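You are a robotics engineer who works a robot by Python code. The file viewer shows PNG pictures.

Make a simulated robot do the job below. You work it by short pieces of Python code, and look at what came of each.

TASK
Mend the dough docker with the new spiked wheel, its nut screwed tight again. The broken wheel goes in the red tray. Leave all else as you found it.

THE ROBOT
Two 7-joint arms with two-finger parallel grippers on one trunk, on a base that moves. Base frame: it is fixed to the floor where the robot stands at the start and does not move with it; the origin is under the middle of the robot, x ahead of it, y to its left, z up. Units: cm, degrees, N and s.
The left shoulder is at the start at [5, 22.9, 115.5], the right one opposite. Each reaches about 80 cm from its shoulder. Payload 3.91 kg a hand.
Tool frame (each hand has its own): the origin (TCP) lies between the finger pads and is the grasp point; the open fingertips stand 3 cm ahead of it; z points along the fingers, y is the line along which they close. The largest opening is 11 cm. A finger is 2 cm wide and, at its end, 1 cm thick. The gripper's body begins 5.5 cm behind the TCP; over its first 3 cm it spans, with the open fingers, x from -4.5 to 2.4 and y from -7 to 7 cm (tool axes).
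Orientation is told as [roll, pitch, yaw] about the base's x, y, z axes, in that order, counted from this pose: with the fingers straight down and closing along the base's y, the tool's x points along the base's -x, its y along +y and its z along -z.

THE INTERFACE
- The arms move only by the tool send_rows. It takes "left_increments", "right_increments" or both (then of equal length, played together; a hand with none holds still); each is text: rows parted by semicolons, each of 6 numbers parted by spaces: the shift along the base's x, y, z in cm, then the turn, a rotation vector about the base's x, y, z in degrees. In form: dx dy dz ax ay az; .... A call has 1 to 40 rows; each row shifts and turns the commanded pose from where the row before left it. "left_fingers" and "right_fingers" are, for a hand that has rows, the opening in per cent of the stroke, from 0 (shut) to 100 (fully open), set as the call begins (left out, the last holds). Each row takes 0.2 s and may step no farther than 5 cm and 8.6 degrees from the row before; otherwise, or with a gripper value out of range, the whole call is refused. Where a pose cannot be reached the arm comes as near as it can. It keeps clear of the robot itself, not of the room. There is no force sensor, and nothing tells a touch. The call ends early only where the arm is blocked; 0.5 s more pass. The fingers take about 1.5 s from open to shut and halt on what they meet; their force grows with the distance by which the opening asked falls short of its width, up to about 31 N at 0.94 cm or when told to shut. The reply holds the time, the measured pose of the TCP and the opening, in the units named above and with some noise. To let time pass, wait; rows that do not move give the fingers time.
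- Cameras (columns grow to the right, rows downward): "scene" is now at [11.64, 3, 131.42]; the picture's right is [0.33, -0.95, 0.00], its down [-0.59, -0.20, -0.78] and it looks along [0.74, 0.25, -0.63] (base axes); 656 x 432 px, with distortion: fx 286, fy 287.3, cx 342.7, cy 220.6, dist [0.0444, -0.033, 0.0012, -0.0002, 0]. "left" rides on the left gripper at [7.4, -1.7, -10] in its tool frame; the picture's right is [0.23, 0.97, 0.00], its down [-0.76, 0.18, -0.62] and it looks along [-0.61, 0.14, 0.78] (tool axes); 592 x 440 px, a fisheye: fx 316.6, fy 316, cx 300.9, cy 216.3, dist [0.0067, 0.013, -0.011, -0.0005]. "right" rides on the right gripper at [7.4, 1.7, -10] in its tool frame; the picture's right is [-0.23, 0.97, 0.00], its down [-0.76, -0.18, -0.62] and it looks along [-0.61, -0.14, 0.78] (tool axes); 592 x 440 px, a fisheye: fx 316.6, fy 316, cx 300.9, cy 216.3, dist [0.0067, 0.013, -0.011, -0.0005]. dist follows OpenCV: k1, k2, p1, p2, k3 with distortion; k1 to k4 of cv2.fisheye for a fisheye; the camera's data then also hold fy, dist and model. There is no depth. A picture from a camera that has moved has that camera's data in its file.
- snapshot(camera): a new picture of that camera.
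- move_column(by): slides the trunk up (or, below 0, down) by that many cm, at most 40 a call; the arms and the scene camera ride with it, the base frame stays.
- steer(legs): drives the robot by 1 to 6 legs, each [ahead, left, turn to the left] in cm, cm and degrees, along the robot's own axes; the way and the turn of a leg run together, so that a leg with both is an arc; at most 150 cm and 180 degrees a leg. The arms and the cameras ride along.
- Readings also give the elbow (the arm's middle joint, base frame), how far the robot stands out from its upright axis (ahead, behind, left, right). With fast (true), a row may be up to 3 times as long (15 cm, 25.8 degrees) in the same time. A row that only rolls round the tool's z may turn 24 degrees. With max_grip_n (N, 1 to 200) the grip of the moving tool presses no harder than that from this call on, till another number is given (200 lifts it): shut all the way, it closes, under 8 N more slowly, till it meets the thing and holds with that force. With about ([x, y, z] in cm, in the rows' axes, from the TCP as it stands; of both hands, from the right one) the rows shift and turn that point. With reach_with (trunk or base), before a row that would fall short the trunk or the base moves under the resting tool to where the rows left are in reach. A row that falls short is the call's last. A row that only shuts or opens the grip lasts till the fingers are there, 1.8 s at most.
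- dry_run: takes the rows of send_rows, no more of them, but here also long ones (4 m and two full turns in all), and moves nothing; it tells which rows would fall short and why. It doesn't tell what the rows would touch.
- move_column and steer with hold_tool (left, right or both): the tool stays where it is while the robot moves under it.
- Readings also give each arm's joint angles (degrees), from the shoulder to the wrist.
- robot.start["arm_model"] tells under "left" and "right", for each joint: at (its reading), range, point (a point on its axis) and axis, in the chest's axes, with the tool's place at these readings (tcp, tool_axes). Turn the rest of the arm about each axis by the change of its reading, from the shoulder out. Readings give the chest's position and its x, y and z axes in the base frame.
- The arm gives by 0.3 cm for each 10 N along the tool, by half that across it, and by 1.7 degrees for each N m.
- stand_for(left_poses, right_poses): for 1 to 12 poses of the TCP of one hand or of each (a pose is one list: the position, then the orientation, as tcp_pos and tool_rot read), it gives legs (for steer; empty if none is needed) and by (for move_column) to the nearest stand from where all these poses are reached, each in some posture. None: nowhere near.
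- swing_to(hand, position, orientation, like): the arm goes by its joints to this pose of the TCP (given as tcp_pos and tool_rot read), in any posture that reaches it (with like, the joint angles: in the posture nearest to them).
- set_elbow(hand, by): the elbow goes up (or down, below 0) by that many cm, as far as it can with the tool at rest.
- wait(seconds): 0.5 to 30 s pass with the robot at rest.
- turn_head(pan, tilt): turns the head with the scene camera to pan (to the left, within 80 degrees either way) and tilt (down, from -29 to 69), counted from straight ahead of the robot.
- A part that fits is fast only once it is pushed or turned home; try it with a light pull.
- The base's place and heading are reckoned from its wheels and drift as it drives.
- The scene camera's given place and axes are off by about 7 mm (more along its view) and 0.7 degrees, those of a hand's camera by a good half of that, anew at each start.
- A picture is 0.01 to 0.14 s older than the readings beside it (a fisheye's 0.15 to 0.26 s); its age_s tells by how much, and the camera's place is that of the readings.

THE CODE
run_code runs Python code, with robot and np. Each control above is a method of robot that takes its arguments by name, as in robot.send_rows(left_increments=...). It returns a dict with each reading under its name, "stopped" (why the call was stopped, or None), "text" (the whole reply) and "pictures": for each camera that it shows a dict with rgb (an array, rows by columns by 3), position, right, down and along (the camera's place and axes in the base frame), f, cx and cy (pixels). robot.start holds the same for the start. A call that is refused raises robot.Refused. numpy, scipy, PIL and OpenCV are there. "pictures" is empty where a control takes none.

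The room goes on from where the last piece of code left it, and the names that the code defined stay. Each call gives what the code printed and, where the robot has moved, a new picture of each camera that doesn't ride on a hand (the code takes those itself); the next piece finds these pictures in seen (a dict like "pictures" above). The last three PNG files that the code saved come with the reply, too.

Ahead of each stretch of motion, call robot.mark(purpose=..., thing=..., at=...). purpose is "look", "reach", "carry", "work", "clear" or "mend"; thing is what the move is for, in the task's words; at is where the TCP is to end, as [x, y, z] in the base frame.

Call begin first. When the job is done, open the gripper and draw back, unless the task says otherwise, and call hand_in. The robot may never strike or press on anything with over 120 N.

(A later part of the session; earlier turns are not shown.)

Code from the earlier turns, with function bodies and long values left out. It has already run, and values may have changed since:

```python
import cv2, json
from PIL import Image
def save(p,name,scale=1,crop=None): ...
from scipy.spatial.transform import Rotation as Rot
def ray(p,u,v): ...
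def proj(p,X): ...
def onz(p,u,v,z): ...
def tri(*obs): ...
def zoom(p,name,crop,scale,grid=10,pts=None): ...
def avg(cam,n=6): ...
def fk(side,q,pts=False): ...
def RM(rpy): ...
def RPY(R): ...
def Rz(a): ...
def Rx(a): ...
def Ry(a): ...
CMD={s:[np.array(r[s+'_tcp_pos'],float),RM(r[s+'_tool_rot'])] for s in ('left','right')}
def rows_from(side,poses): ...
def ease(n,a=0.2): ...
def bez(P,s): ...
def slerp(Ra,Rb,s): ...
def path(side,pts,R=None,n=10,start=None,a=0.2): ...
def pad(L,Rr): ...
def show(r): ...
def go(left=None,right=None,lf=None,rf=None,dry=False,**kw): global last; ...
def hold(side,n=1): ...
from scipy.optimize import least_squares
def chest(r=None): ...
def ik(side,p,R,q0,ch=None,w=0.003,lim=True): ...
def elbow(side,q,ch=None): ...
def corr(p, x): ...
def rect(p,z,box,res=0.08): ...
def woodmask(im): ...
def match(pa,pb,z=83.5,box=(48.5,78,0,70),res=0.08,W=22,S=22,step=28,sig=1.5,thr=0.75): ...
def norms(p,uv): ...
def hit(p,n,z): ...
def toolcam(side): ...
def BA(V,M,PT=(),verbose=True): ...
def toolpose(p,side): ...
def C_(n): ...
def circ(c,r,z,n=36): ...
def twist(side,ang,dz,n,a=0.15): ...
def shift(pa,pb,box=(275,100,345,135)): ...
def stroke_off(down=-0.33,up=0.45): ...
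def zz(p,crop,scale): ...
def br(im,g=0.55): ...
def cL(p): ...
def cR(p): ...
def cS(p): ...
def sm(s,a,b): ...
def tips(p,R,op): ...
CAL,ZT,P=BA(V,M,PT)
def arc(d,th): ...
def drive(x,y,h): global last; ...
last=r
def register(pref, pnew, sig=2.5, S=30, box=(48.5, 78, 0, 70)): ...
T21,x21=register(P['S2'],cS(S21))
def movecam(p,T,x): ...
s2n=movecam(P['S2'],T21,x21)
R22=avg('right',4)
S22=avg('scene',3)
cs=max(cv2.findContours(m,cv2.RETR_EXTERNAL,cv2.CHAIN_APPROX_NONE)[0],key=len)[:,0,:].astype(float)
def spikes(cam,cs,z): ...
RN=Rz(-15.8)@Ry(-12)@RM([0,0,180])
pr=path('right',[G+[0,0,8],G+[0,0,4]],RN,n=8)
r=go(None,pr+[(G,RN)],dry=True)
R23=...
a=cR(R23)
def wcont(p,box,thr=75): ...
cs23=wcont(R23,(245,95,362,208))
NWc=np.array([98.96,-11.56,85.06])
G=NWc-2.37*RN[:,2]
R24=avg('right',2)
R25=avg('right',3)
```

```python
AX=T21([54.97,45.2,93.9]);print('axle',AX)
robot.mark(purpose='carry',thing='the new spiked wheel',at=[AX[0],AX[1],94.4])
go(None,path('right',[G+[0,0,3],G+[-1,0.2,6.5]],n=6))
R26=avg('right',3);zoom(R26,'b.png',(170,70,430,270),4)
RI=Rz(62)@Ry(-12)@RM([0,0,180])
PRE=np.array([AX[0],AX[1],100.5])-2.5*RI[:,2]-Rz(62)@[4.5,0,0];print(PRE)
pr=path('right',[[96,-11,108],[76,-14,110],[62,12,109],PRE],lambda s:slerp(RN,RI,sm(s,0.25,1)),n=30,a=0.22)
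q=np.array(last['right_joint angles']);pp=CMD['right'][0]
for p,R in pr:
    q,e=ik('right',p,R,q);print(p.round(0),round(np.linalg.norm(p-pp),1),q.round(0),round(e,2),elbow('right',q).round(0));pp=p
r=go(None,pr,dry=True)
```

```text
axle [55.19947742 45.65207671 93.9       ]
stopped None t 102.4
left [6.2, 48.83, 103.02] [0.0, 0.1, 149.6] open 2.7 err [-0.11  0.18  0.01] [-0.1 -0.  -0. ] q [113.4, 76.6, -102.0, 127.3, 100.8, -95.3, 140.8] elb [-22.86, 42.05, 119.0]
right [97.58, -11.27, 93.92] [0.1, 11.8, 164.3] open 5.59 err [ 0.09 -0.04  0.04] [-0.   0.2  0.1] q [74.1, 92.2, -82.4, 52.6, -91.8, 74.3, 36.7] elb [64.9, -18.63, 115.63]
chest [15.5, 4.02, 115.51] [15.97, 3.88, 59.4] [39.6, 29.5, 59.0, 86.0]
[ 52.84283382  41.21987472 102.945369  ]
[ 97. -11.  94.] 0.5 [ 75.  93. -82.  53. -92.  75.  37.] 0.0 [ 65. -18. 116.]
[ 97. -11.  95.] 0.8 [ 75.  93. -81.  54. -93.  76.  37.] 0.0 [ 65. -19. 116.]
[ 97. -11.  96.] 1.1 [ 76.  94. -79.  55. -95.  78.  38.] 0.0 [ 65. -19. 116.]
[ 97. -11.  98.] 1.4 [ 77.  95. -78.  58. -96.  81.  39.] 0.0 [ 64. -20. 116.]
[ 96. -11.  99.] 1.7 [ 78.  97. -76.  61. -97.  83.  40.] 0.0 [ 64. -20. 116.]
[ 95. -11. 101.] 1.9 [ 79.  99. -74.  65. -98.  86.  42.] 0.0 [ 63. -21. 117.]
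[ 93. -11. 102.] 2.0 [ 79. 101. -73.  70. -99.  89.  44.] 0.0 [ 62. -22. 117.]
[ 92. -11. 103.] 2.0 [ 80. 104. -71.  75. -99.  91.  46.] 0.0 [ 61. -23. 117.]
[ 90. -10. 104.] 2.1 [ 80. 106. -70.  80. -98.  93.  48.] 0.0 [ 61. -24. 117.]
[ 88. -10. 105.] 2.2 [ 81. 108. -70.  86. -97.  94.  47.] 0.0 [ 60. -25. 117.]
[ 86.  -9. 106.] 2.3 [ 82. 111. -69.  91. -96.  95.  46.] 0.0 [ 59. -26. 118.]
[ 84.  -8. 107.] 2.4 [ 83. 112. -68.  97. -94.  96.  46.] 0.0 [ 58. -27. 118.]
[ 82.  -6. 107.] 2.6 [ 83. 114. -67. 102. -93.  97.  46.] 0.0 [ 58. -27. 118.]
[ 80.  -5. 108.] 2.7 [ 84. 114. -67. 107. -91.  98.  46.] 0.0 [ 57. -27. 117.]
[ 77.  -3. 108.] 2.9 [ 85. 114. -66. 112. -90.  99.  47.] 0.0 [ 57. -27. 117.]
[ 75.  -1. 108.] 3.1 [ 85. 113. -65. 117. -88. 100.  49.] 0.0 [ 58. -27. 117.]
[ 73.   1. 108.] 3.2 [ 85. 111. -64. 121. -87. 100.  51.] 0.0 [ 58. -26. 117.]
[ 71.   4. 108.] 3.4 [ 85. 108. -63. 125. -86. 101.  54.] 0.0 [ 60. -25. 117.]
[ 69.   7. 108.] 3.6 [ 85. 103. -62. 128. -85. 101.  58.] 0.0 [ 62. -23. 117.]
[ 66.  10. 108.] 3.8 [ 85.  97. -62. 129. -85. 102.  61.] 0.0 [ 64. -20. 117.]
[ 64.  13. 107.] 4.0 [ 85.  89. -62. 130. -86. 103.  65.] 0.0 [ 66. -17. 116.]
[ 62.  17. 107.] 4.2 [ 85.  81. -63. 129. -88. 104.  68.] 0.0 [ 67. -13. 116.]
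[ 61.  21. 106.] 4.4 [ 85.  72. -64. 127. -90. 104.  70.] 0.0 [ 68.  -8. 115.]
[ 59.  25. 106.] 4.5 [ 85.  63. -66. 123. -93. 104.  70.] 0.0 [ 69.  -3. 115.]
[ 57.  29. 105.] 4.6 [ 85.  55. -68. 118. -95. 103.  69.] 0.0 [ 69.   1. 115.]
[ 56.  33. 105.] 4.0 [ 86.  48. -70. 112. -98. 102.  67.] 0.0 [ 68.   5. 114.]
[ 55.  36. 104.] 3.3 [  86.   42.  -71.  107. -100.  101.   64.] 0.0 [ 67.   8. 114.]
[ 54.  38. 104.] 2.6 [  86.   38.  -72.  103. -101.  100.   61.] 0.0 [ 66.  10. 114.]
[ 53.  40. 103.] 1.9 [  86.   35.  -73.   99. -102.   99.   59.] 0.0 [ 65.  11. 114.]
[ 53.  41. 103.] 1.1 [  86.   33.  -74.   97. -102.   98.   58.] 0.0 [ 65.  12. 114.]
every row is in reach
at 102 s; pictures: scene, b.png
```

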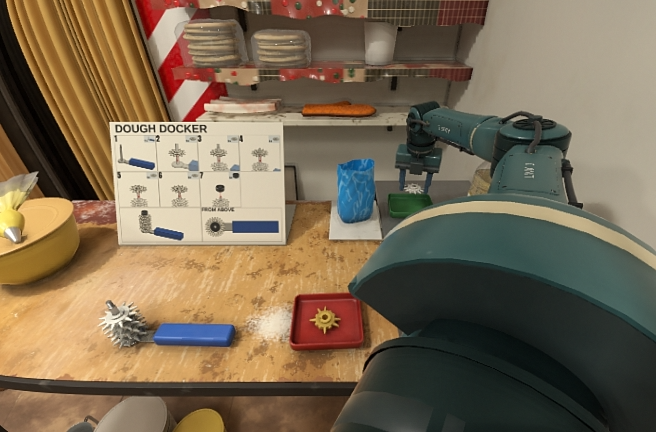

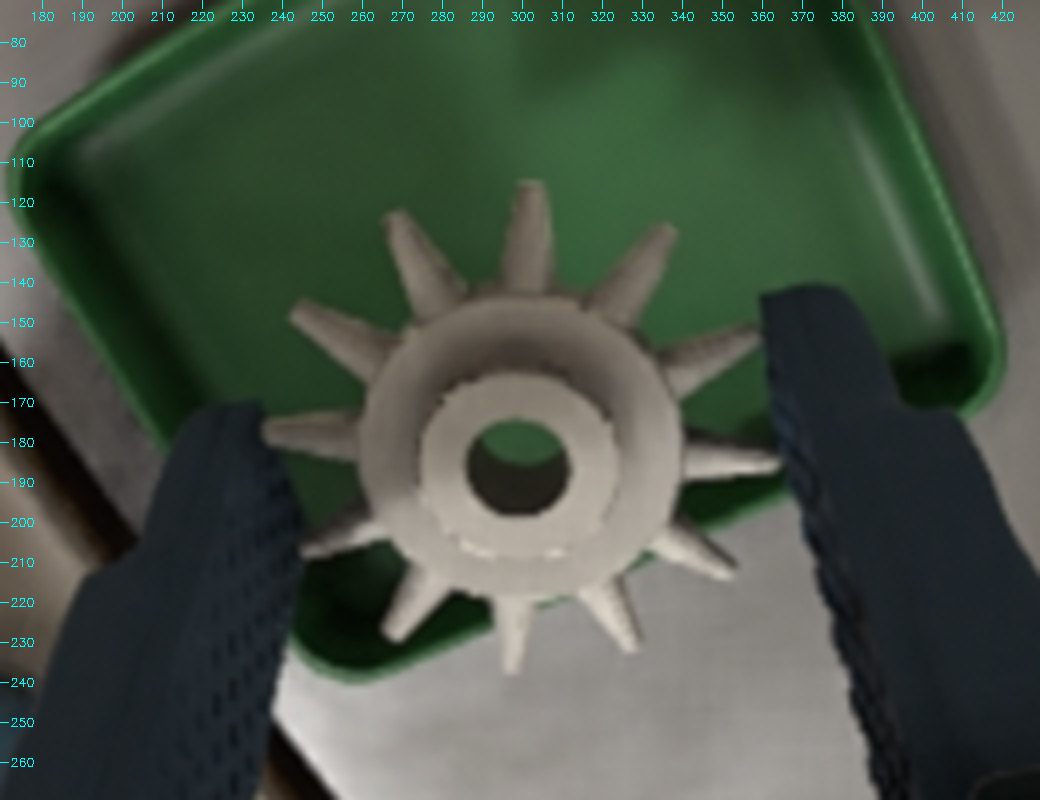

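```python
pr=path('right',[[96,-11,111],[86,-7,112],[68,17,109],PRE],lambda s:slerp(RN,RI,sm(s,0.3,1)),n=30,a=0.22)
q=np.array(last['right_joint angles']);pp=CMD['right'][0];mx=0;ey=0
for p,R in pr:
    q,e=ik('right',p,R,q);T=tips(p,R,5.6);mx=max(mx,np.linalg.norm(p-pp));pp=p;ey=min(ey,elbow('right',q)[1])
    print(p.round(0),T[:,1].max().round(0),T[:,2].min().round(0),end=';')
print('\nmax step',mx,'elbow y',ey)
r=go(None,pr,dry=True)
if 'every row' in r['text'] and mx<5 and ey>-24.5:
    go(None,pr)
    R27=avg('right',4);S27=avg('scene',4)
    zoom(R27,'a.png',(170,0,430,270),4);zoom(S27,'b.png',(60,220,200,360),7)
```

```text
[ 97. -11.  94.] -7.0 91.0;[ 97. -11.  95.] -7.0 92.0;[ 97. -11.  97.] -7.0 94.0;[ 97. -11.  98.] -7.0 95.0;[ 96. -11. 100.] -7.0 97.0;[ 96. -10. 102.] -7.0 99.0;[ 95. -10. 103.] -6.0 100.0;[ 94.  -9. 105.] -6.0 102.0;[ 92.  -8. 106.] -5.0 103.0;[ 91.  -7. 107.] -4.0 104.0;[ 90.  -6. 108.] -2.0 105.0;[ 88.  -5. 108.] -1.0 105.0;[ 86.  -3. 109.] 1.0 106.0;[ 85.  -1. 109.] 3.0 106.0;[ 83.   1. 109.] 5.0 106.0;[ 81.   3. 109.] 7.0 106.0;[ 78.   5. 109.] 10.0 106.0;[ 76.   8. 109.] 12.0 106.0;[ 74.  11. 109.] 15.0 106.0;[ 72.  14. 108.] 18.0 105.0;[ 69.  17. 108.] 21.0 105.0;[ 67.  20. 107.] 24.0 104.0;[ 64.  24. 107.] 28.0 104.0;[ 62.  28. 106.] 31.0 103.0;[ 59.  31. 105.] 35.0 102.0;[ 57.  34. 105.] 38.0 101.0;[ 56.  37. 104.] 40.0 101.0;[ 54.  39. 104.] 42.0 100.0;[ 53.  40. 103.] 44.0 100.0;[ 53.  41. 103.] 44.0 100.0;
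max step 4.441509072011781 elbow y -22.449024723628025
every row is in reach
stopped None t 108.6
left [6.19, 48.85, 103.01] [0.0, 0.1, 149.6] open 2.7 err [-0.12  0.2   0.  ] [-0.1 -0.  -0. ] q [112.9, 76.6, -101.1, 127.2, 101.0, -95.7, 140.8] elb [-22.91, 42.57, 118.56]
right [52.87, 41.08, 102.91] [0.0, 11.8, -117.8] open 5.59 err [ 0.03 -0.14 -0.04] [-0.2  0.1  0.2] q [87.9, 33.8, -76.1, 96.4, -100.6, 96.8, 58.1] elb [64.84, 11.57, 114.61]
chest [15.51, 3.95, 115.3] [15.97, 3.88, 59.4] [58.7, 29.5, 59.0, 45.2]
at 109 s; pictures: scene, a.png, b.png
```

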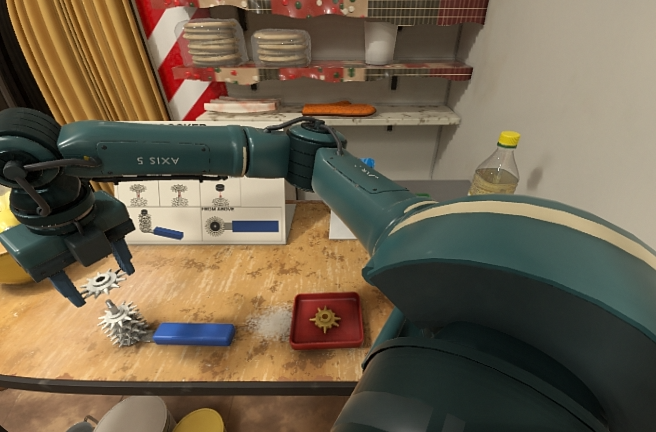

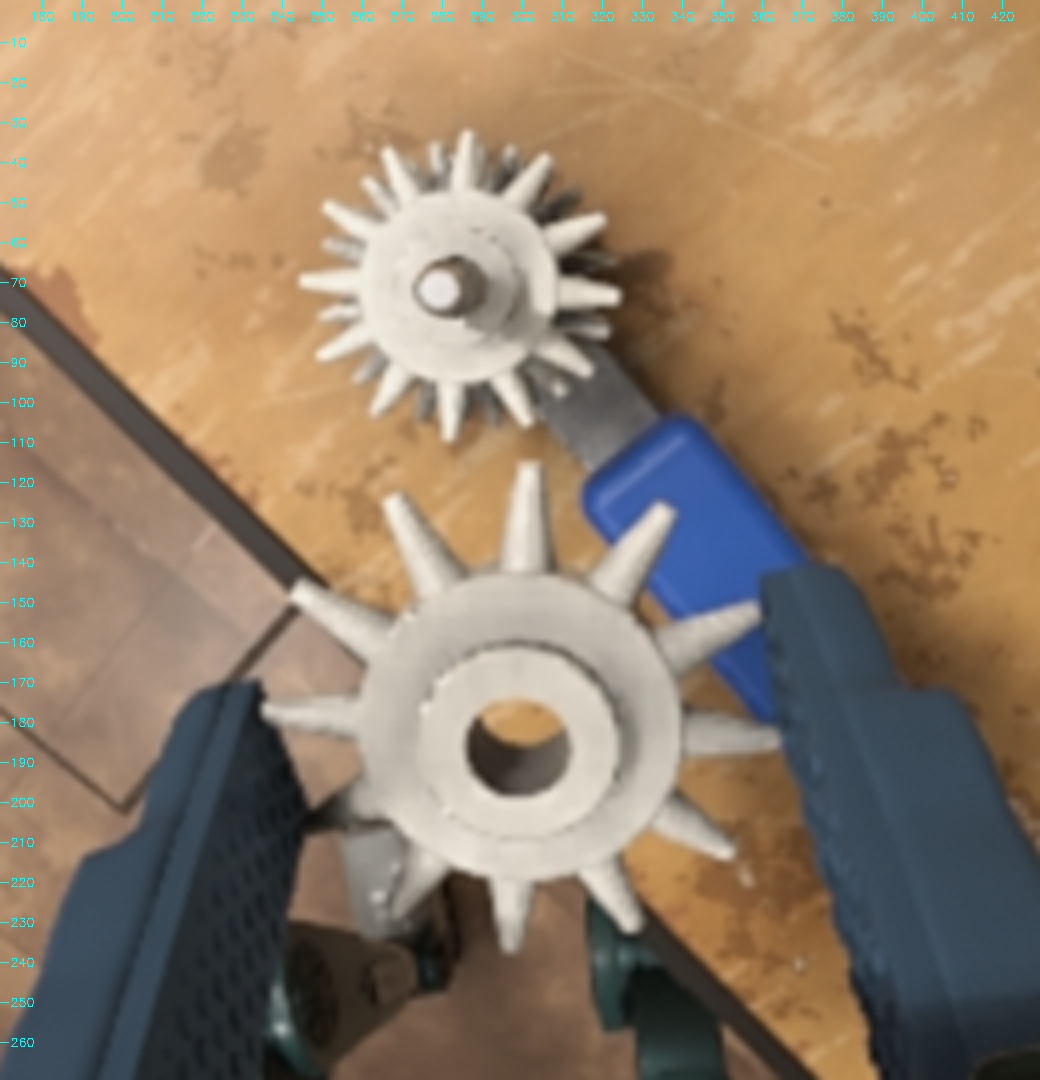

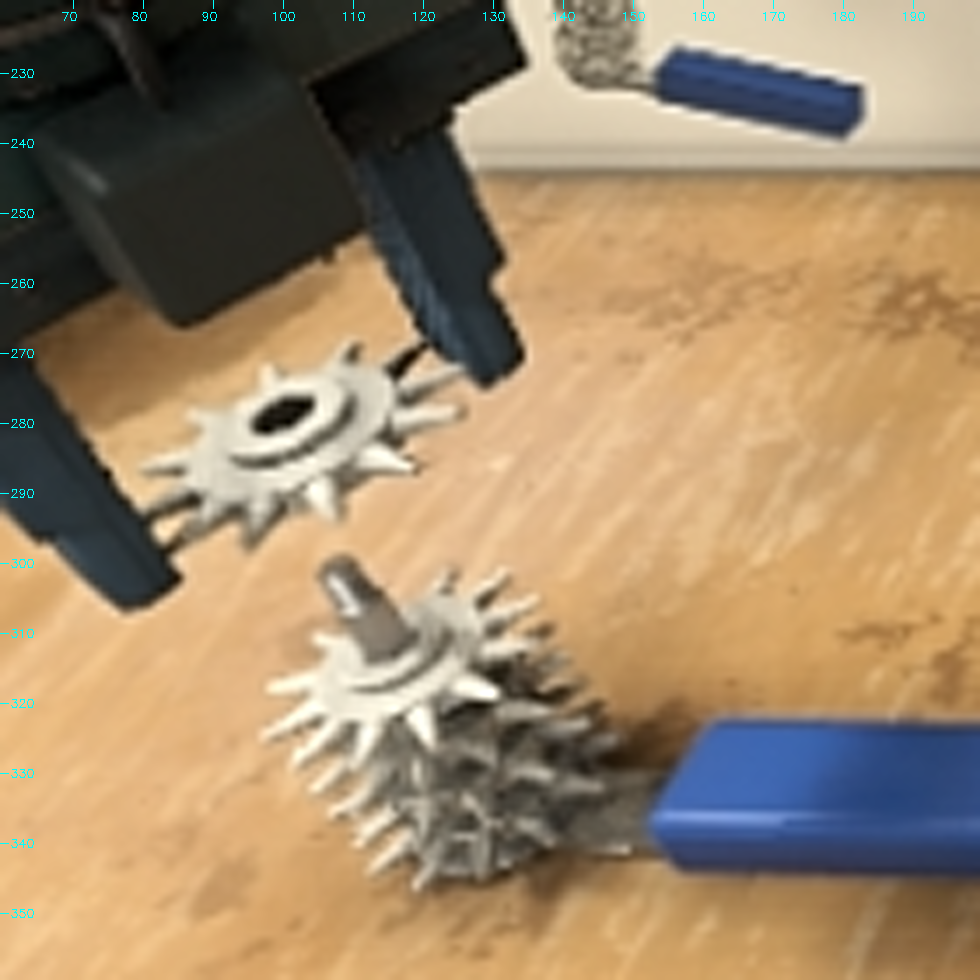

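```python
a=cR(R27);tp,tR=toolpose(R27,'right');print(tp,RPY(tR))
tips_px=np.array([(301.5,114.8),(336,126),(360.3,151.8),(365.5,185.3),(352.8,213.3),(327.8,232.3),(297,237.7),(267.7,229),(244.3,207.5),(234.8,177),(243,147),(267.3,123)])
def fitwheel(cam,px,c0,r=2.88,free_tilt=True):
    k=np.arange(12)
    o,d=ray(cam,*px[0]);X=o+d*(c0[2]-o[2])/d[2];ph0=np.arctan2(X[1]-c0[1],X[0]-c0[0])
    def f(x):
        R=Rot.from_rotvec([x[4],x[5],0],degrees=True).as_matrix() if free_tilt else np.eye(3)
        an=x[3]-k*np.pi/6;Q=np.c_[r*np.cos(an),r*np.sin(an),0*an]@R.T+x[:3]
        return np.r_[(proj(cam,Q)-px).ravel(),x[4:]*1e-3]
    s=least_squares(f,np.r_[c0,ph0,0,0]);return s.x,np.sqrt(np.mean(s.fun**2))
for ft in (True,False):
    x,e=fitwheel(a,tips_px,tp+2.5*tR[:,2],free_tilt=ft);print('held',x.round(2),e,'in tool',(tR.T@(x[:3]-tp)).round(2))
WC=tR.T@(x[:3]-tp)
print('bore top',onz(a,298.8,186.3,x[2]+.85),tri((a,298.8,186.3),(cS(S27),99.8,278.5)))
low=np.array([(286,32),(306,37.7),(320.5,53.7),(324.7,73.3),(317,92.5),(301.7,105.8),(281.7,109.5),(262.5,103),(248.3,88.5),(244.3,69.7),(250.3,50.5),(266,36.5)])
x2,e=fitwheel(a,low,np.array([55.2,45.65,90.3]),free_tilt=False);print('stack top wheel',x2.round(2),e)
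print('tip',onz(a,279.3,71.7,93.9),tri((a,279.3,71.7),(cS(S27),107.7,300.8)))
```

```text
[ 52.84581604  41.22591031 103.03614756] [   0.03926846   11.80848341 -117.99244871]
held [ 53.1   41.68 100.84   0.83  -1.57  -0.05] 0.37816009536854334 in tool [0.06 0.01 2.26]
held [ 53.11  41.68 100.88   0.82   0.     0.  ] 0.44970825018026467 in tool [0.07 0.01 2.22]
bore top [ 53.16296467  41.7346756  101.72566082] (array([ 53.10695424,  41.62041827, 101.41442545]), [0.05, 0.05])
stack top wheel [54.84 46.17 90.43  0.8   0.    0.  ] 0.25853685355035444
tip [54.88089098 46.13618506 93.9       ] (array([55.10217848, 45.93558523, 93.75834251]), [0.31, 0.31])
at 109 s; pictures: none, as the robot has not moved
```

```python
print(R27['age_s'])
def settle():
    global last
    last=robot.wait(seconds=0.5);return last
show(settle())
R28=avg('right',4);S28=avg('scene',4)
Image.fromarray(np.hstack([zz(p,(235,20,345,130),6) for p in (R27,R28)])).save('a.png')
def tshift(pa,pb,box,S=15):
    x0,y0,x1,y1=box;a=pa['rgb'].astype(np.float32).mean(2);b=np.pad(pb['rgb'].astype(np.float32).mean(2),S,mode='edge')
    cc=cv2.matchTemplate(b[y0:y1+2*S,x0:x1+2*S],a[y0:y1,x0:x1],cv2.TM_CCOEFF_NORMED);k,l=np.unravel_index(cc.argmax(),cc.shape)
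    dk=.5*(cc[k-1,l]-cc[k+1,l])/(cc[k-1,l]-2*cc[k,l]+cc[k+1,l]);dl=.5*(cc[k,l-1]-cc[k,l+1])/(cc[k,l-1]-2*cc[k,l]+cc[k,l+1])
    return np.array([l+dl-S,k+dk-S]),cc.max()
print(tshift(R27,R28,(245,30,325,108)),tshift(S27,S28,(78,268,128,298),5),toolpose(R28,'right')[0])
```

```text
0.183
stopped None t 109.1
left [6.19, 48.83, 103.01] [0.0, 0.1, 149.6] open 2.7 err [-0.12  0.18  0.  ] [-0.1 -0.  -0. ] q [112.9, 76.6, -101.1, 127.2, 101.0, -95.7, 140.8] elb [-22.91, 42.57, 118.56]
right [52.88, 41.04, 102.96] [0.0, 11.9, -117.9] open 5.59 err [ 0.04 -0.18  0.01] [-0.1  0.   0.1] q [87.9, 33.8, -76.0, 96.5, -100.6, 96.8, 58.2] elb [64.77, 11.96, 114.93]
chest [15.52, 3.93, 115.3] [15.97, 3.88, 59.4] [58.6, 29.5, 59.0, 45.2]
(array([8.05044676, 1.19895168]), np.float32(0.96399707)) (array([-0.4810169 , -0.17224236]), np.float32(0.9404668)) [ 52.88958993  41.13083727 102.96997874]
at 109 s; pictures: scene, a.png
```

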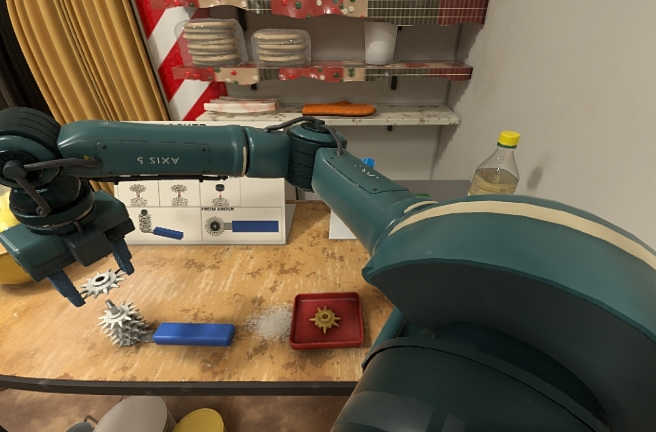

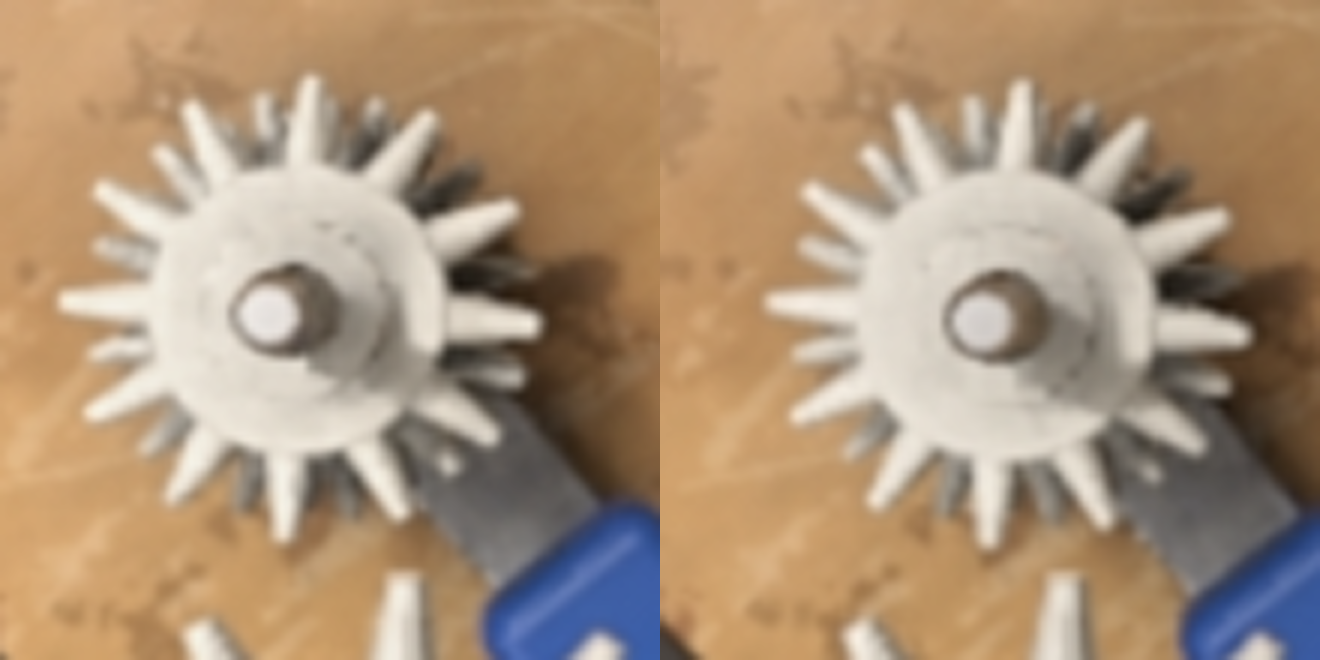

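```python
a=cR(R28);tp,tR=toolpose(R28,'right');print(tp,RPY(tR))
x2,e=fitwheel(a,low+[8.05,1.2],np.array([55.2,45.65,90.3]),free_tilt=False);print('stack top wheel',x2.round(2),e)
tipX=onz(a,287.7,72.9,93.9);print('tip',tipX,tri((a,287.7,72.9),(cS(S28),107.7,300.8)))
x,e=fitwheel(a,tips_px,tp+2.3*tR[:,2],free_tilt=True);print(x.round(2),tR.T@(x[:3]-tp))
WC=np.array([0.06,0.01,2.27])
cur=tp+tR@WC
axis=(tipX[:2]+x2[:2])/2
d=np.r_[axis-cur[:2],95.6-cur[2]];print('shift',d,'cmd target',CMD['right'][0]+d)
```

```text
[ 52.88958993  41.13083727 102.96997874] [  -0.0604717    11.90864734 -117.99012389]
stack top wheel [55.25 45.66 90.32  0.8   0.    0.  ] 0.26802903707146875
tip [55.2555056 45.6647138 93.9      ] (array([55.26318291, 45.65526553, 93.79731004]), [0.02, 0.02])
[ 53.14  41.59 100.78   0.83  -1.44  -0.01] [0.05876442 0.00507141 2.25557356]
shift [ 2.10751474  4.06830221 -5.16120604] cmd target [54.95034856 45.28817693 97.78416296]
at 109 s; pictures: none, as the robot has not moved
```

```python
T1=CMD['right'][0]+d
go(None,path('right',[T1+[0,0,3.5],T1],n=8))
settle();R29=avg('right',3);S29=avg('scene',3)
a=cR(R29);tp,tR=toolpose(R29,'right');print('wheel centre',tp+tR@WC)
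zoom(R29,'a.png',(225,85,375,245),7,pts=np.r_[proj(a,circ(axis,.33,93.85,16)),proj(a,circ(axis,2.88,90.3,24))]);zoom(S29,'b.png',(70,260,160,360),10)
```

```text
stopped None t 111.1
left [6.18, 48.83, 103.01] [-0.1, 0.1, 149.6] open 2.7 err [-0.13  0.18  0.  ] [-0.1 -0.1  0. ] q [112.9, 76.6, -101.1, 127.2, 101.0, -95.7, 140.8] elb [-22.91, 42.57, 118.56]
right [54.96, 45.26, 97.84] [0.4, 12.0, -118.0] open 5.59 err [ 0.01 -0.03  0.06] [-0.2 -0.3 -0.1] q [83.9, 29.3, -79.1, 85.0, -105.8, 90.2, 51.6] elb [63.59, 13.61, 112.6]
chest [15.51, 3.93, 115.3] [15.97, 3.88, 59.4] [63.2, 29.5, 59.0, 43.1]
wheel centre [55.268889   45.56848902 95.69890408]
at 112 s; pictures: scene, a.png, b.png
```

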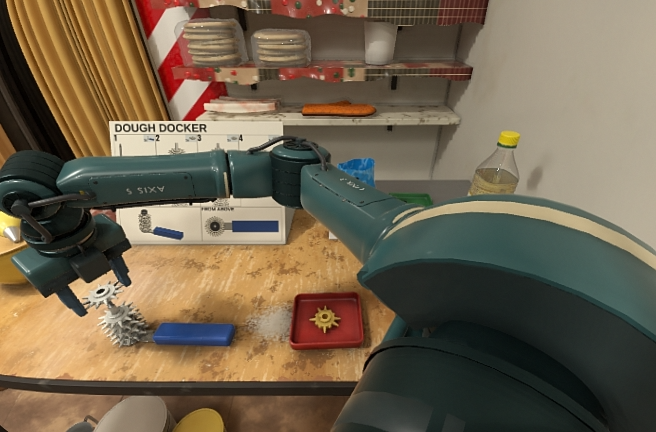

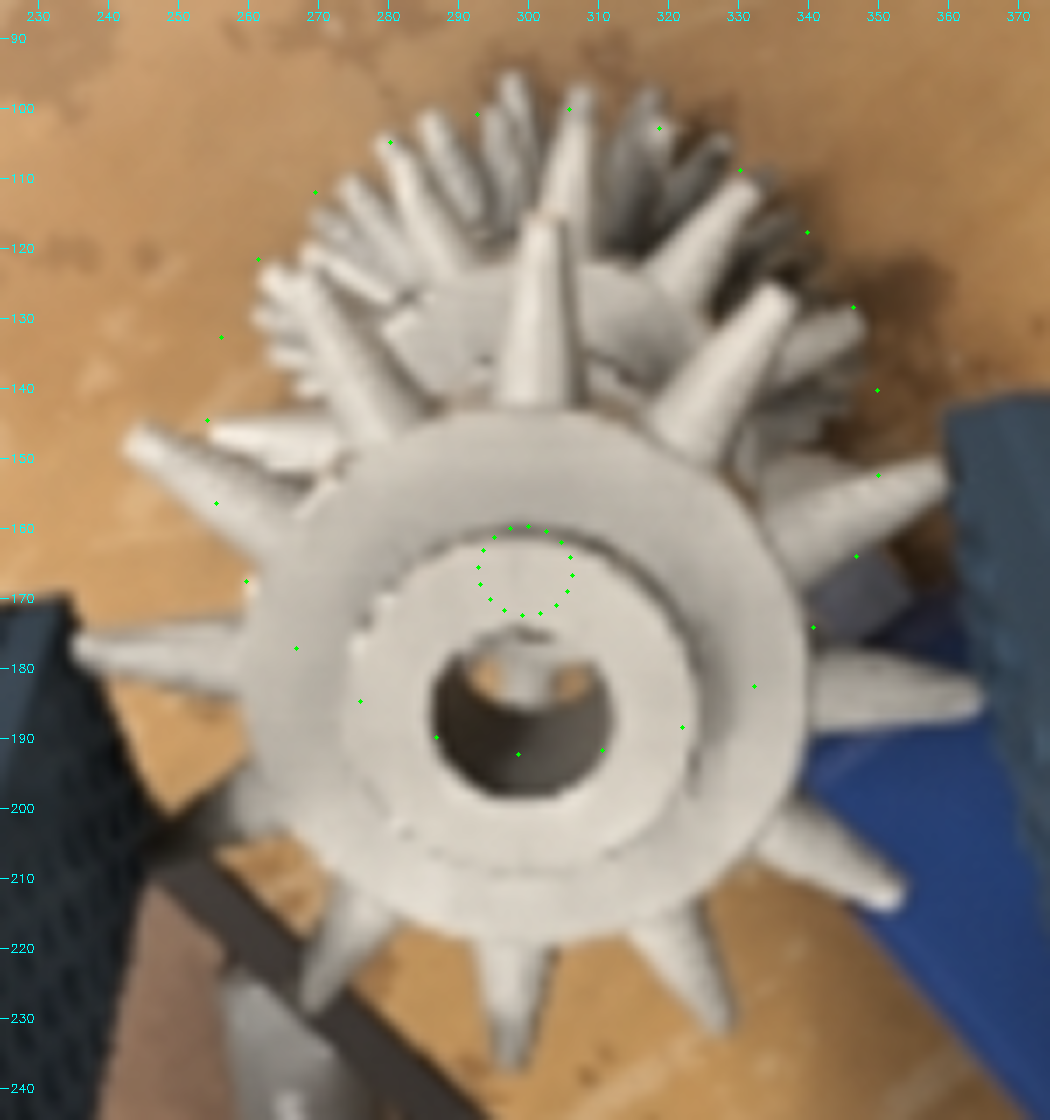

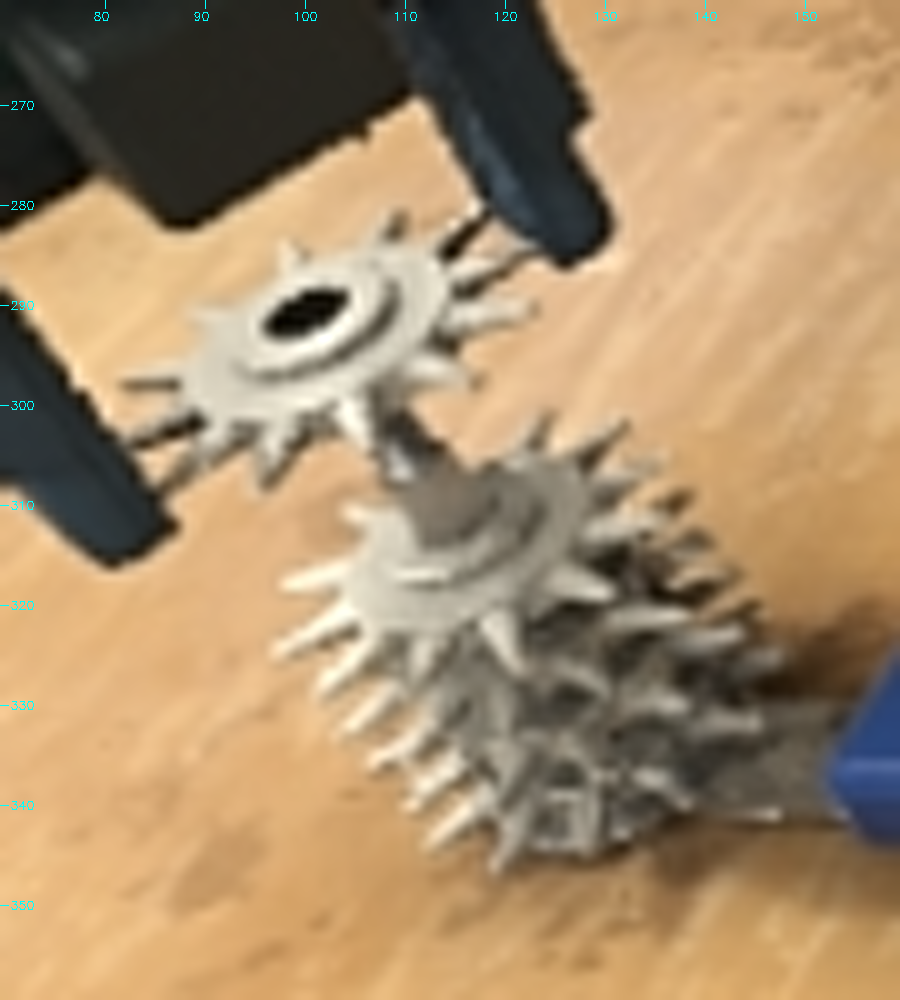

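```python
robot.mark(purpose='work',thing='slide the new spiked wheel onto the axle',at=(T1+[0,0.04,-3.68]).tolist())
go(None,path('right',[T1+[-0.01,0.04,-1.6]],n=5))
settle();R30=avg('right',3)
zoom(R30,'a.png',(225,85,375,245),7)
```

```text
stopped None t 112.9
left [6.19, 48.83, 103.01] [0.0, 0.1, 149.6] open 2.7 err [-0.12  0.18  0.  ] [-0.1 -0.  -0. ] q [112.9, 76.6, -101.1, 127.2, 101.0, -95.7, 140.8] elb [-22.91, 42.57, 118.56]
right [55.02, 45.26, 96.16] [0.5, 12.0, -118.0] open 5.59 err [ 0.08 -0.07 -0.02] [-0.2 -0.4 -0.1] q [82.5, 29.3, -79.9, 85.0, -106.9, 88.8, 51.9] elb [63.34, 13.62, 112.01]
chest [15.52, 3.93, 115.3] [15.97, 3.88, 59.4] [63.2, 29.5, 59.0, 43.0]
at 113 s; pictures: scene, a.png
```

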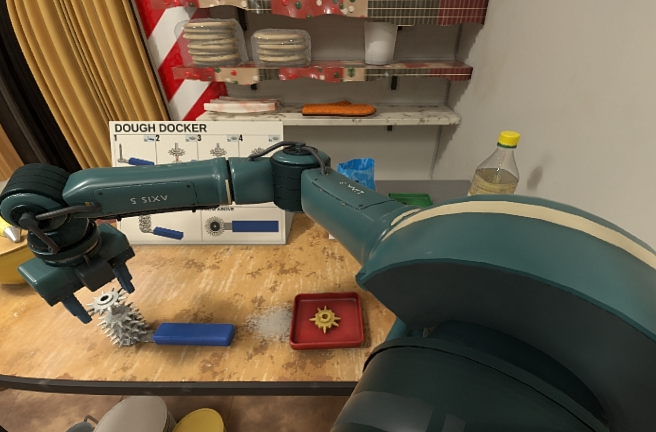

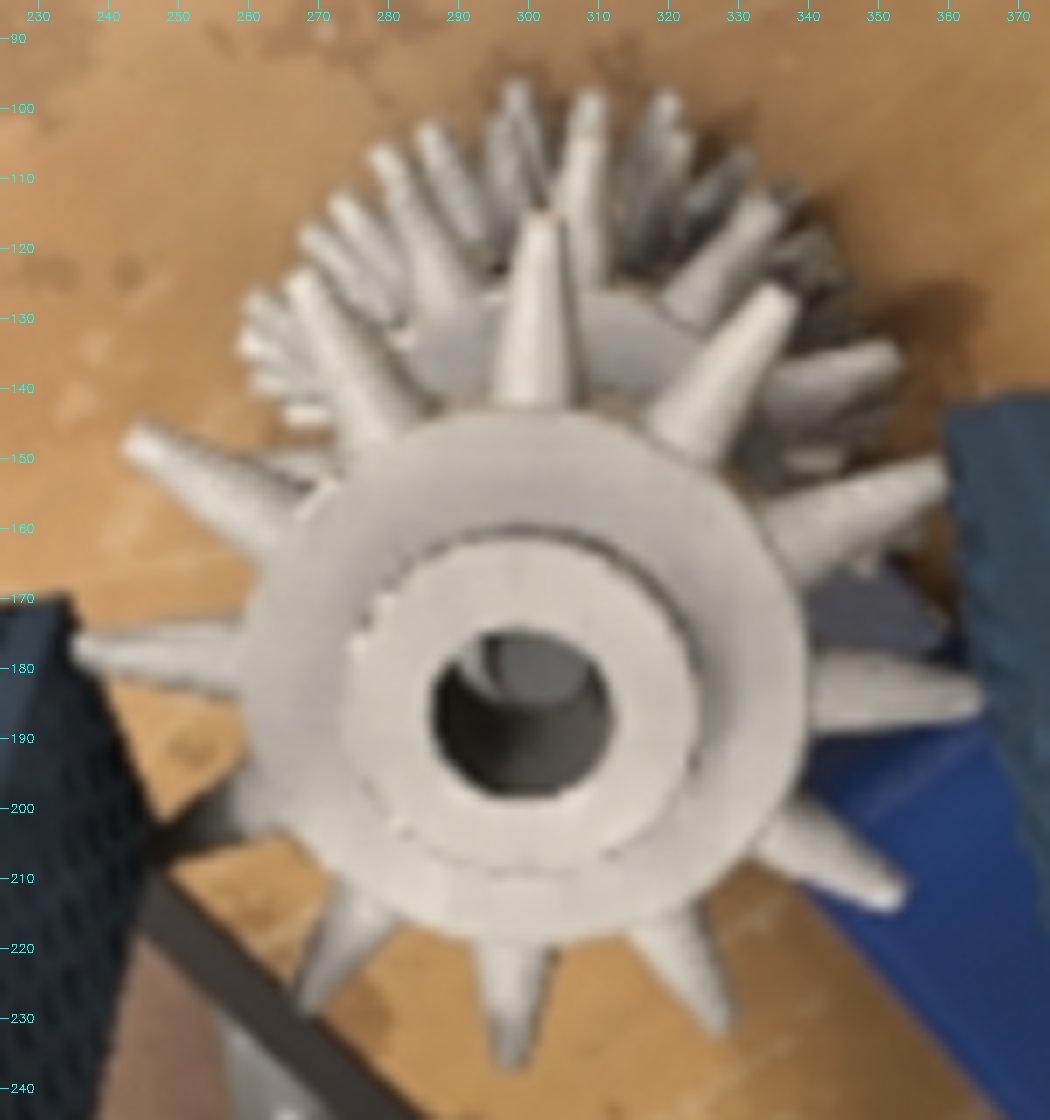

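```python
rt=np.array(R30['right']);rt[2]=0;print(rt)
T2=T1+[-0.01,0.04,-3.72]+0.09*rt
go(None,path('right',[T2+[0,0,1.6],T2],n=6))
settle();R31=avg('right',3);S31=avg('scene',3)
zoom(R31,'a.png',(225,85,375,245),7);zoom(S31,'b.png',(70,260,160,360),10)
```

```text
[ 0.7554 -0.6539  0.    ]
stopped None t 114.9
left [6.18, 48.82, 103.02] [-0.1, 0.1, 149.6] open 2.7 err [-0.13  0.17  0.01] [-0.1 -0.1  0. ] q [112.9, 76.6, -101.1, 127.2, 101.0, -95.7, 140.8] elb [-22.91, 42.57, 118.56]
right [55.06, 45.22, 94.14] [0.4, 12.1, -118.0] open 5.59 err [ 0.05 -0.05  0.08] [-0.1 -0.4 -0.1] q [80.5, 29.5, -80.7, 84.8, -108.4, 86.6, 51.9] elb [63.44, 13.68, 111.02]
chest [15.51, 3.92, 115.31] [15.97, 3.88, 59.4] [63.1, 29.5, 59.0, 43.1]
at 115 s; pictures: scene, a.png, b.png
```

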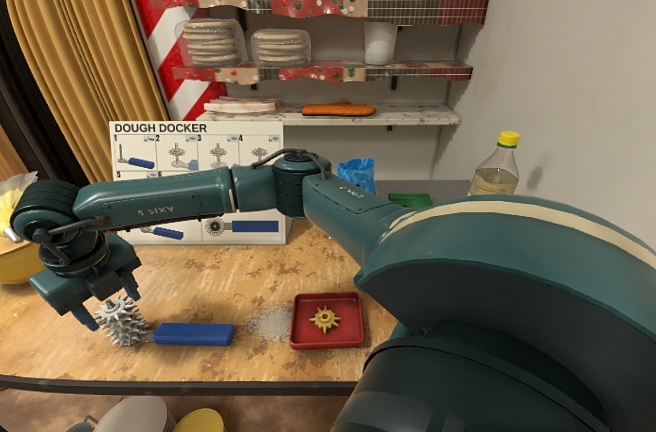

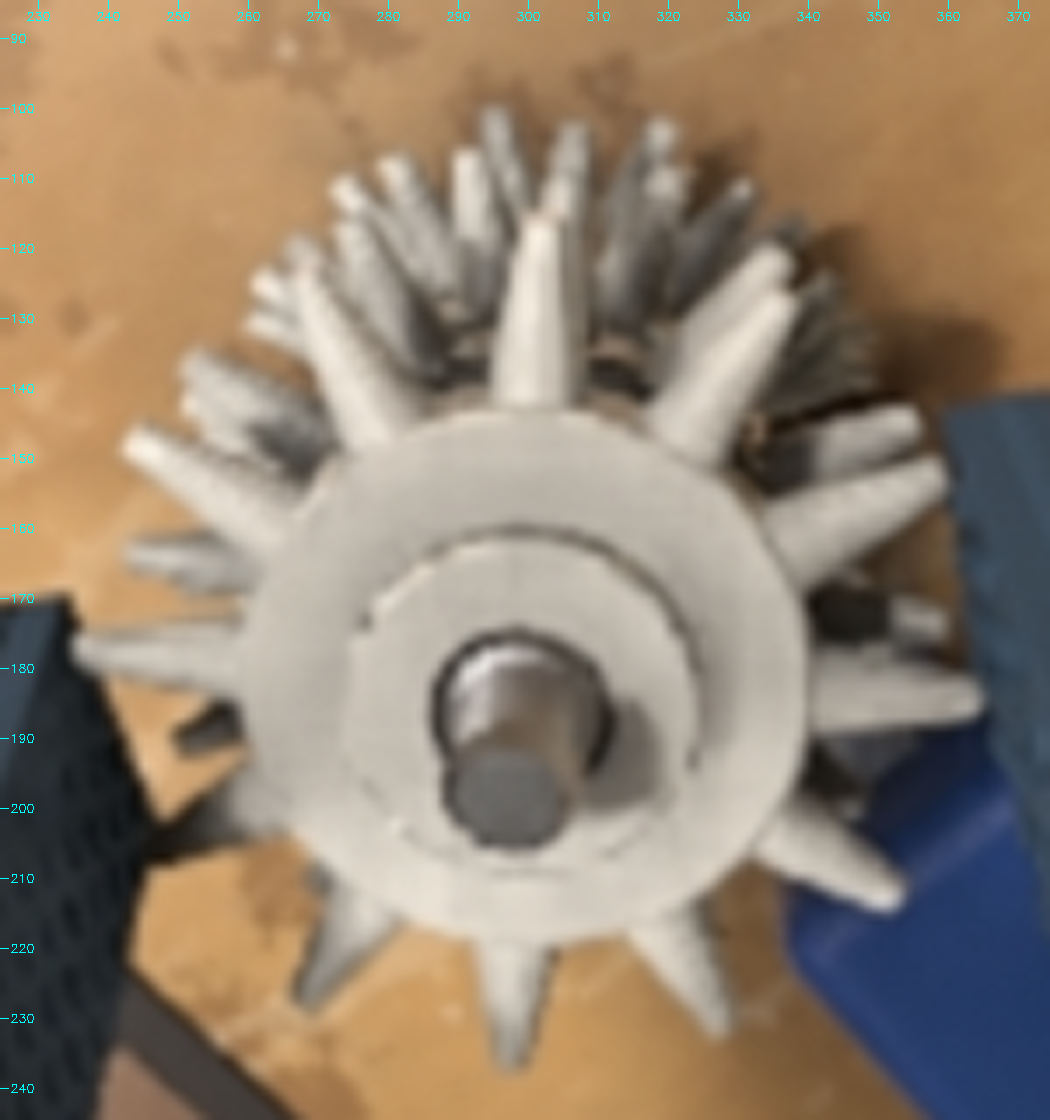

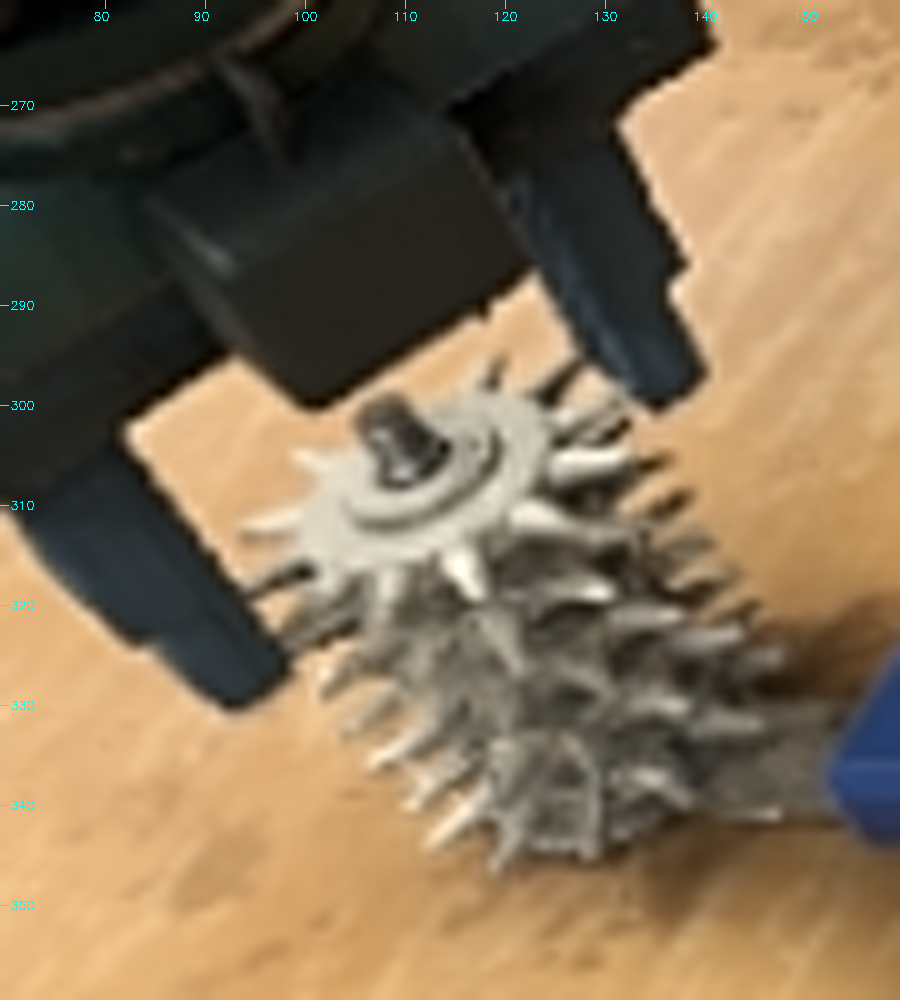

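```python
robot.mark(purpose='clear',thing='the new spiked wheel',at=(T2+[0,0,9]).tolist())
go(None,hold('right'),rf=66)
go(None,path('right',[T2+[0,0,9]],n=5))
robot.mark(purpose='reach',thing="the dough docker's handle",at=[55,31.5,87.45])
r=drive(9.4,37.9,-0.6)
r=robot.turn_head(pan=8,tilt=50);last=r
S32=avg('scene',4);R32=avg('right',3);L32=avg('left',3)
zoom(S32,'a.png',(295,175,445,270),7);zoom(R32,'b.png',(0,0,592,440),2,grid=50);zoom(L32,'c.png',(220,90,380,240),6)
```

```text
stopped None t 115.9
left [6.19, 48.83, 103.01] [0.0, 0.1, 149.6] open 2.7 err [-0.12  0.18  0.  ] [-0.1 -0.  -0. ] q [112.9, 76.6, -101.1, 127.2, 101.0, -95.7, 140.8] elb [-22.91, 42.57, 118.56]
right [55.08, 45.19, 94.13] [0.4, 12.0, -118.0] open 7.27 err [ 0.07 -0.08  0.07] [-0.2 -0.3 -0.1] q [80.5, 29.5, -80.7, 84.9, -108.4, 86.6, 51.9] elb [63.44, 13.68, 111.02]
chest [15.51, 3.93, 115.3] [15.97, 3.88, 59.4] [63.1, 29.5, 59.0, 43.1]
stopped None t 117.3
left [6.18, 48.83, 103.01] [0.0, 0.1, 149.6] open 2.7 err [-0.13  0.18  0.  ] [-0.1 -0.  -0. ] q [112.9, 76.6, -101.1, 127.2, 101.0, -95.7, 140.8] elb [-22.91, 42.57, 118.56]
right [54.93, 45.2, 102.98] [0.4, 12.0, -118.0] open 7.27 err [-0.08 -0.07 -0.08] [-0.2 -0.3 -0.1] q [88.7, 28.5, -76.4, 83.9, -102.4, 95.6, 50.9] elb [63.38, 14.21, 115.2]
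chest [15.51, 3.93, 115.3] [15.97, 3.88, 59.4] [63.1, 29.5, 59.0, 42.9]
leg [np.float64(11.49474294847963), np.float64(34.41502860578747), -60.0]
stopped None t 121.0
left [43.31, 67.41, 102.91] [-0.1, 0.0, 89.3] open 2.7 err [0. 0. 0.] [0. 0. 0.] q [112.9, 76.6, -101.1, 127.2, 101.0, -95.7, 140.8] elb [23.15, 89.64, 118.56]
right [64.33, 23.28, 103.02] [0.4, 12.0, -178.3] open 7.27 err [0. 0. 0.] [0. 0. 0.] q [88.7, 28.6, -76.5, 83.9, -102.4, 95.5, 50.9] elb [41.8, 0.68, 115.22]
chest [8.98, 37.01, 115.39] [9.07, 36.81, -0.7] [63.1, 29.5, 59.0, 42.9]
at 123 s; pictures: scene, a.png, b.png, c.png
```

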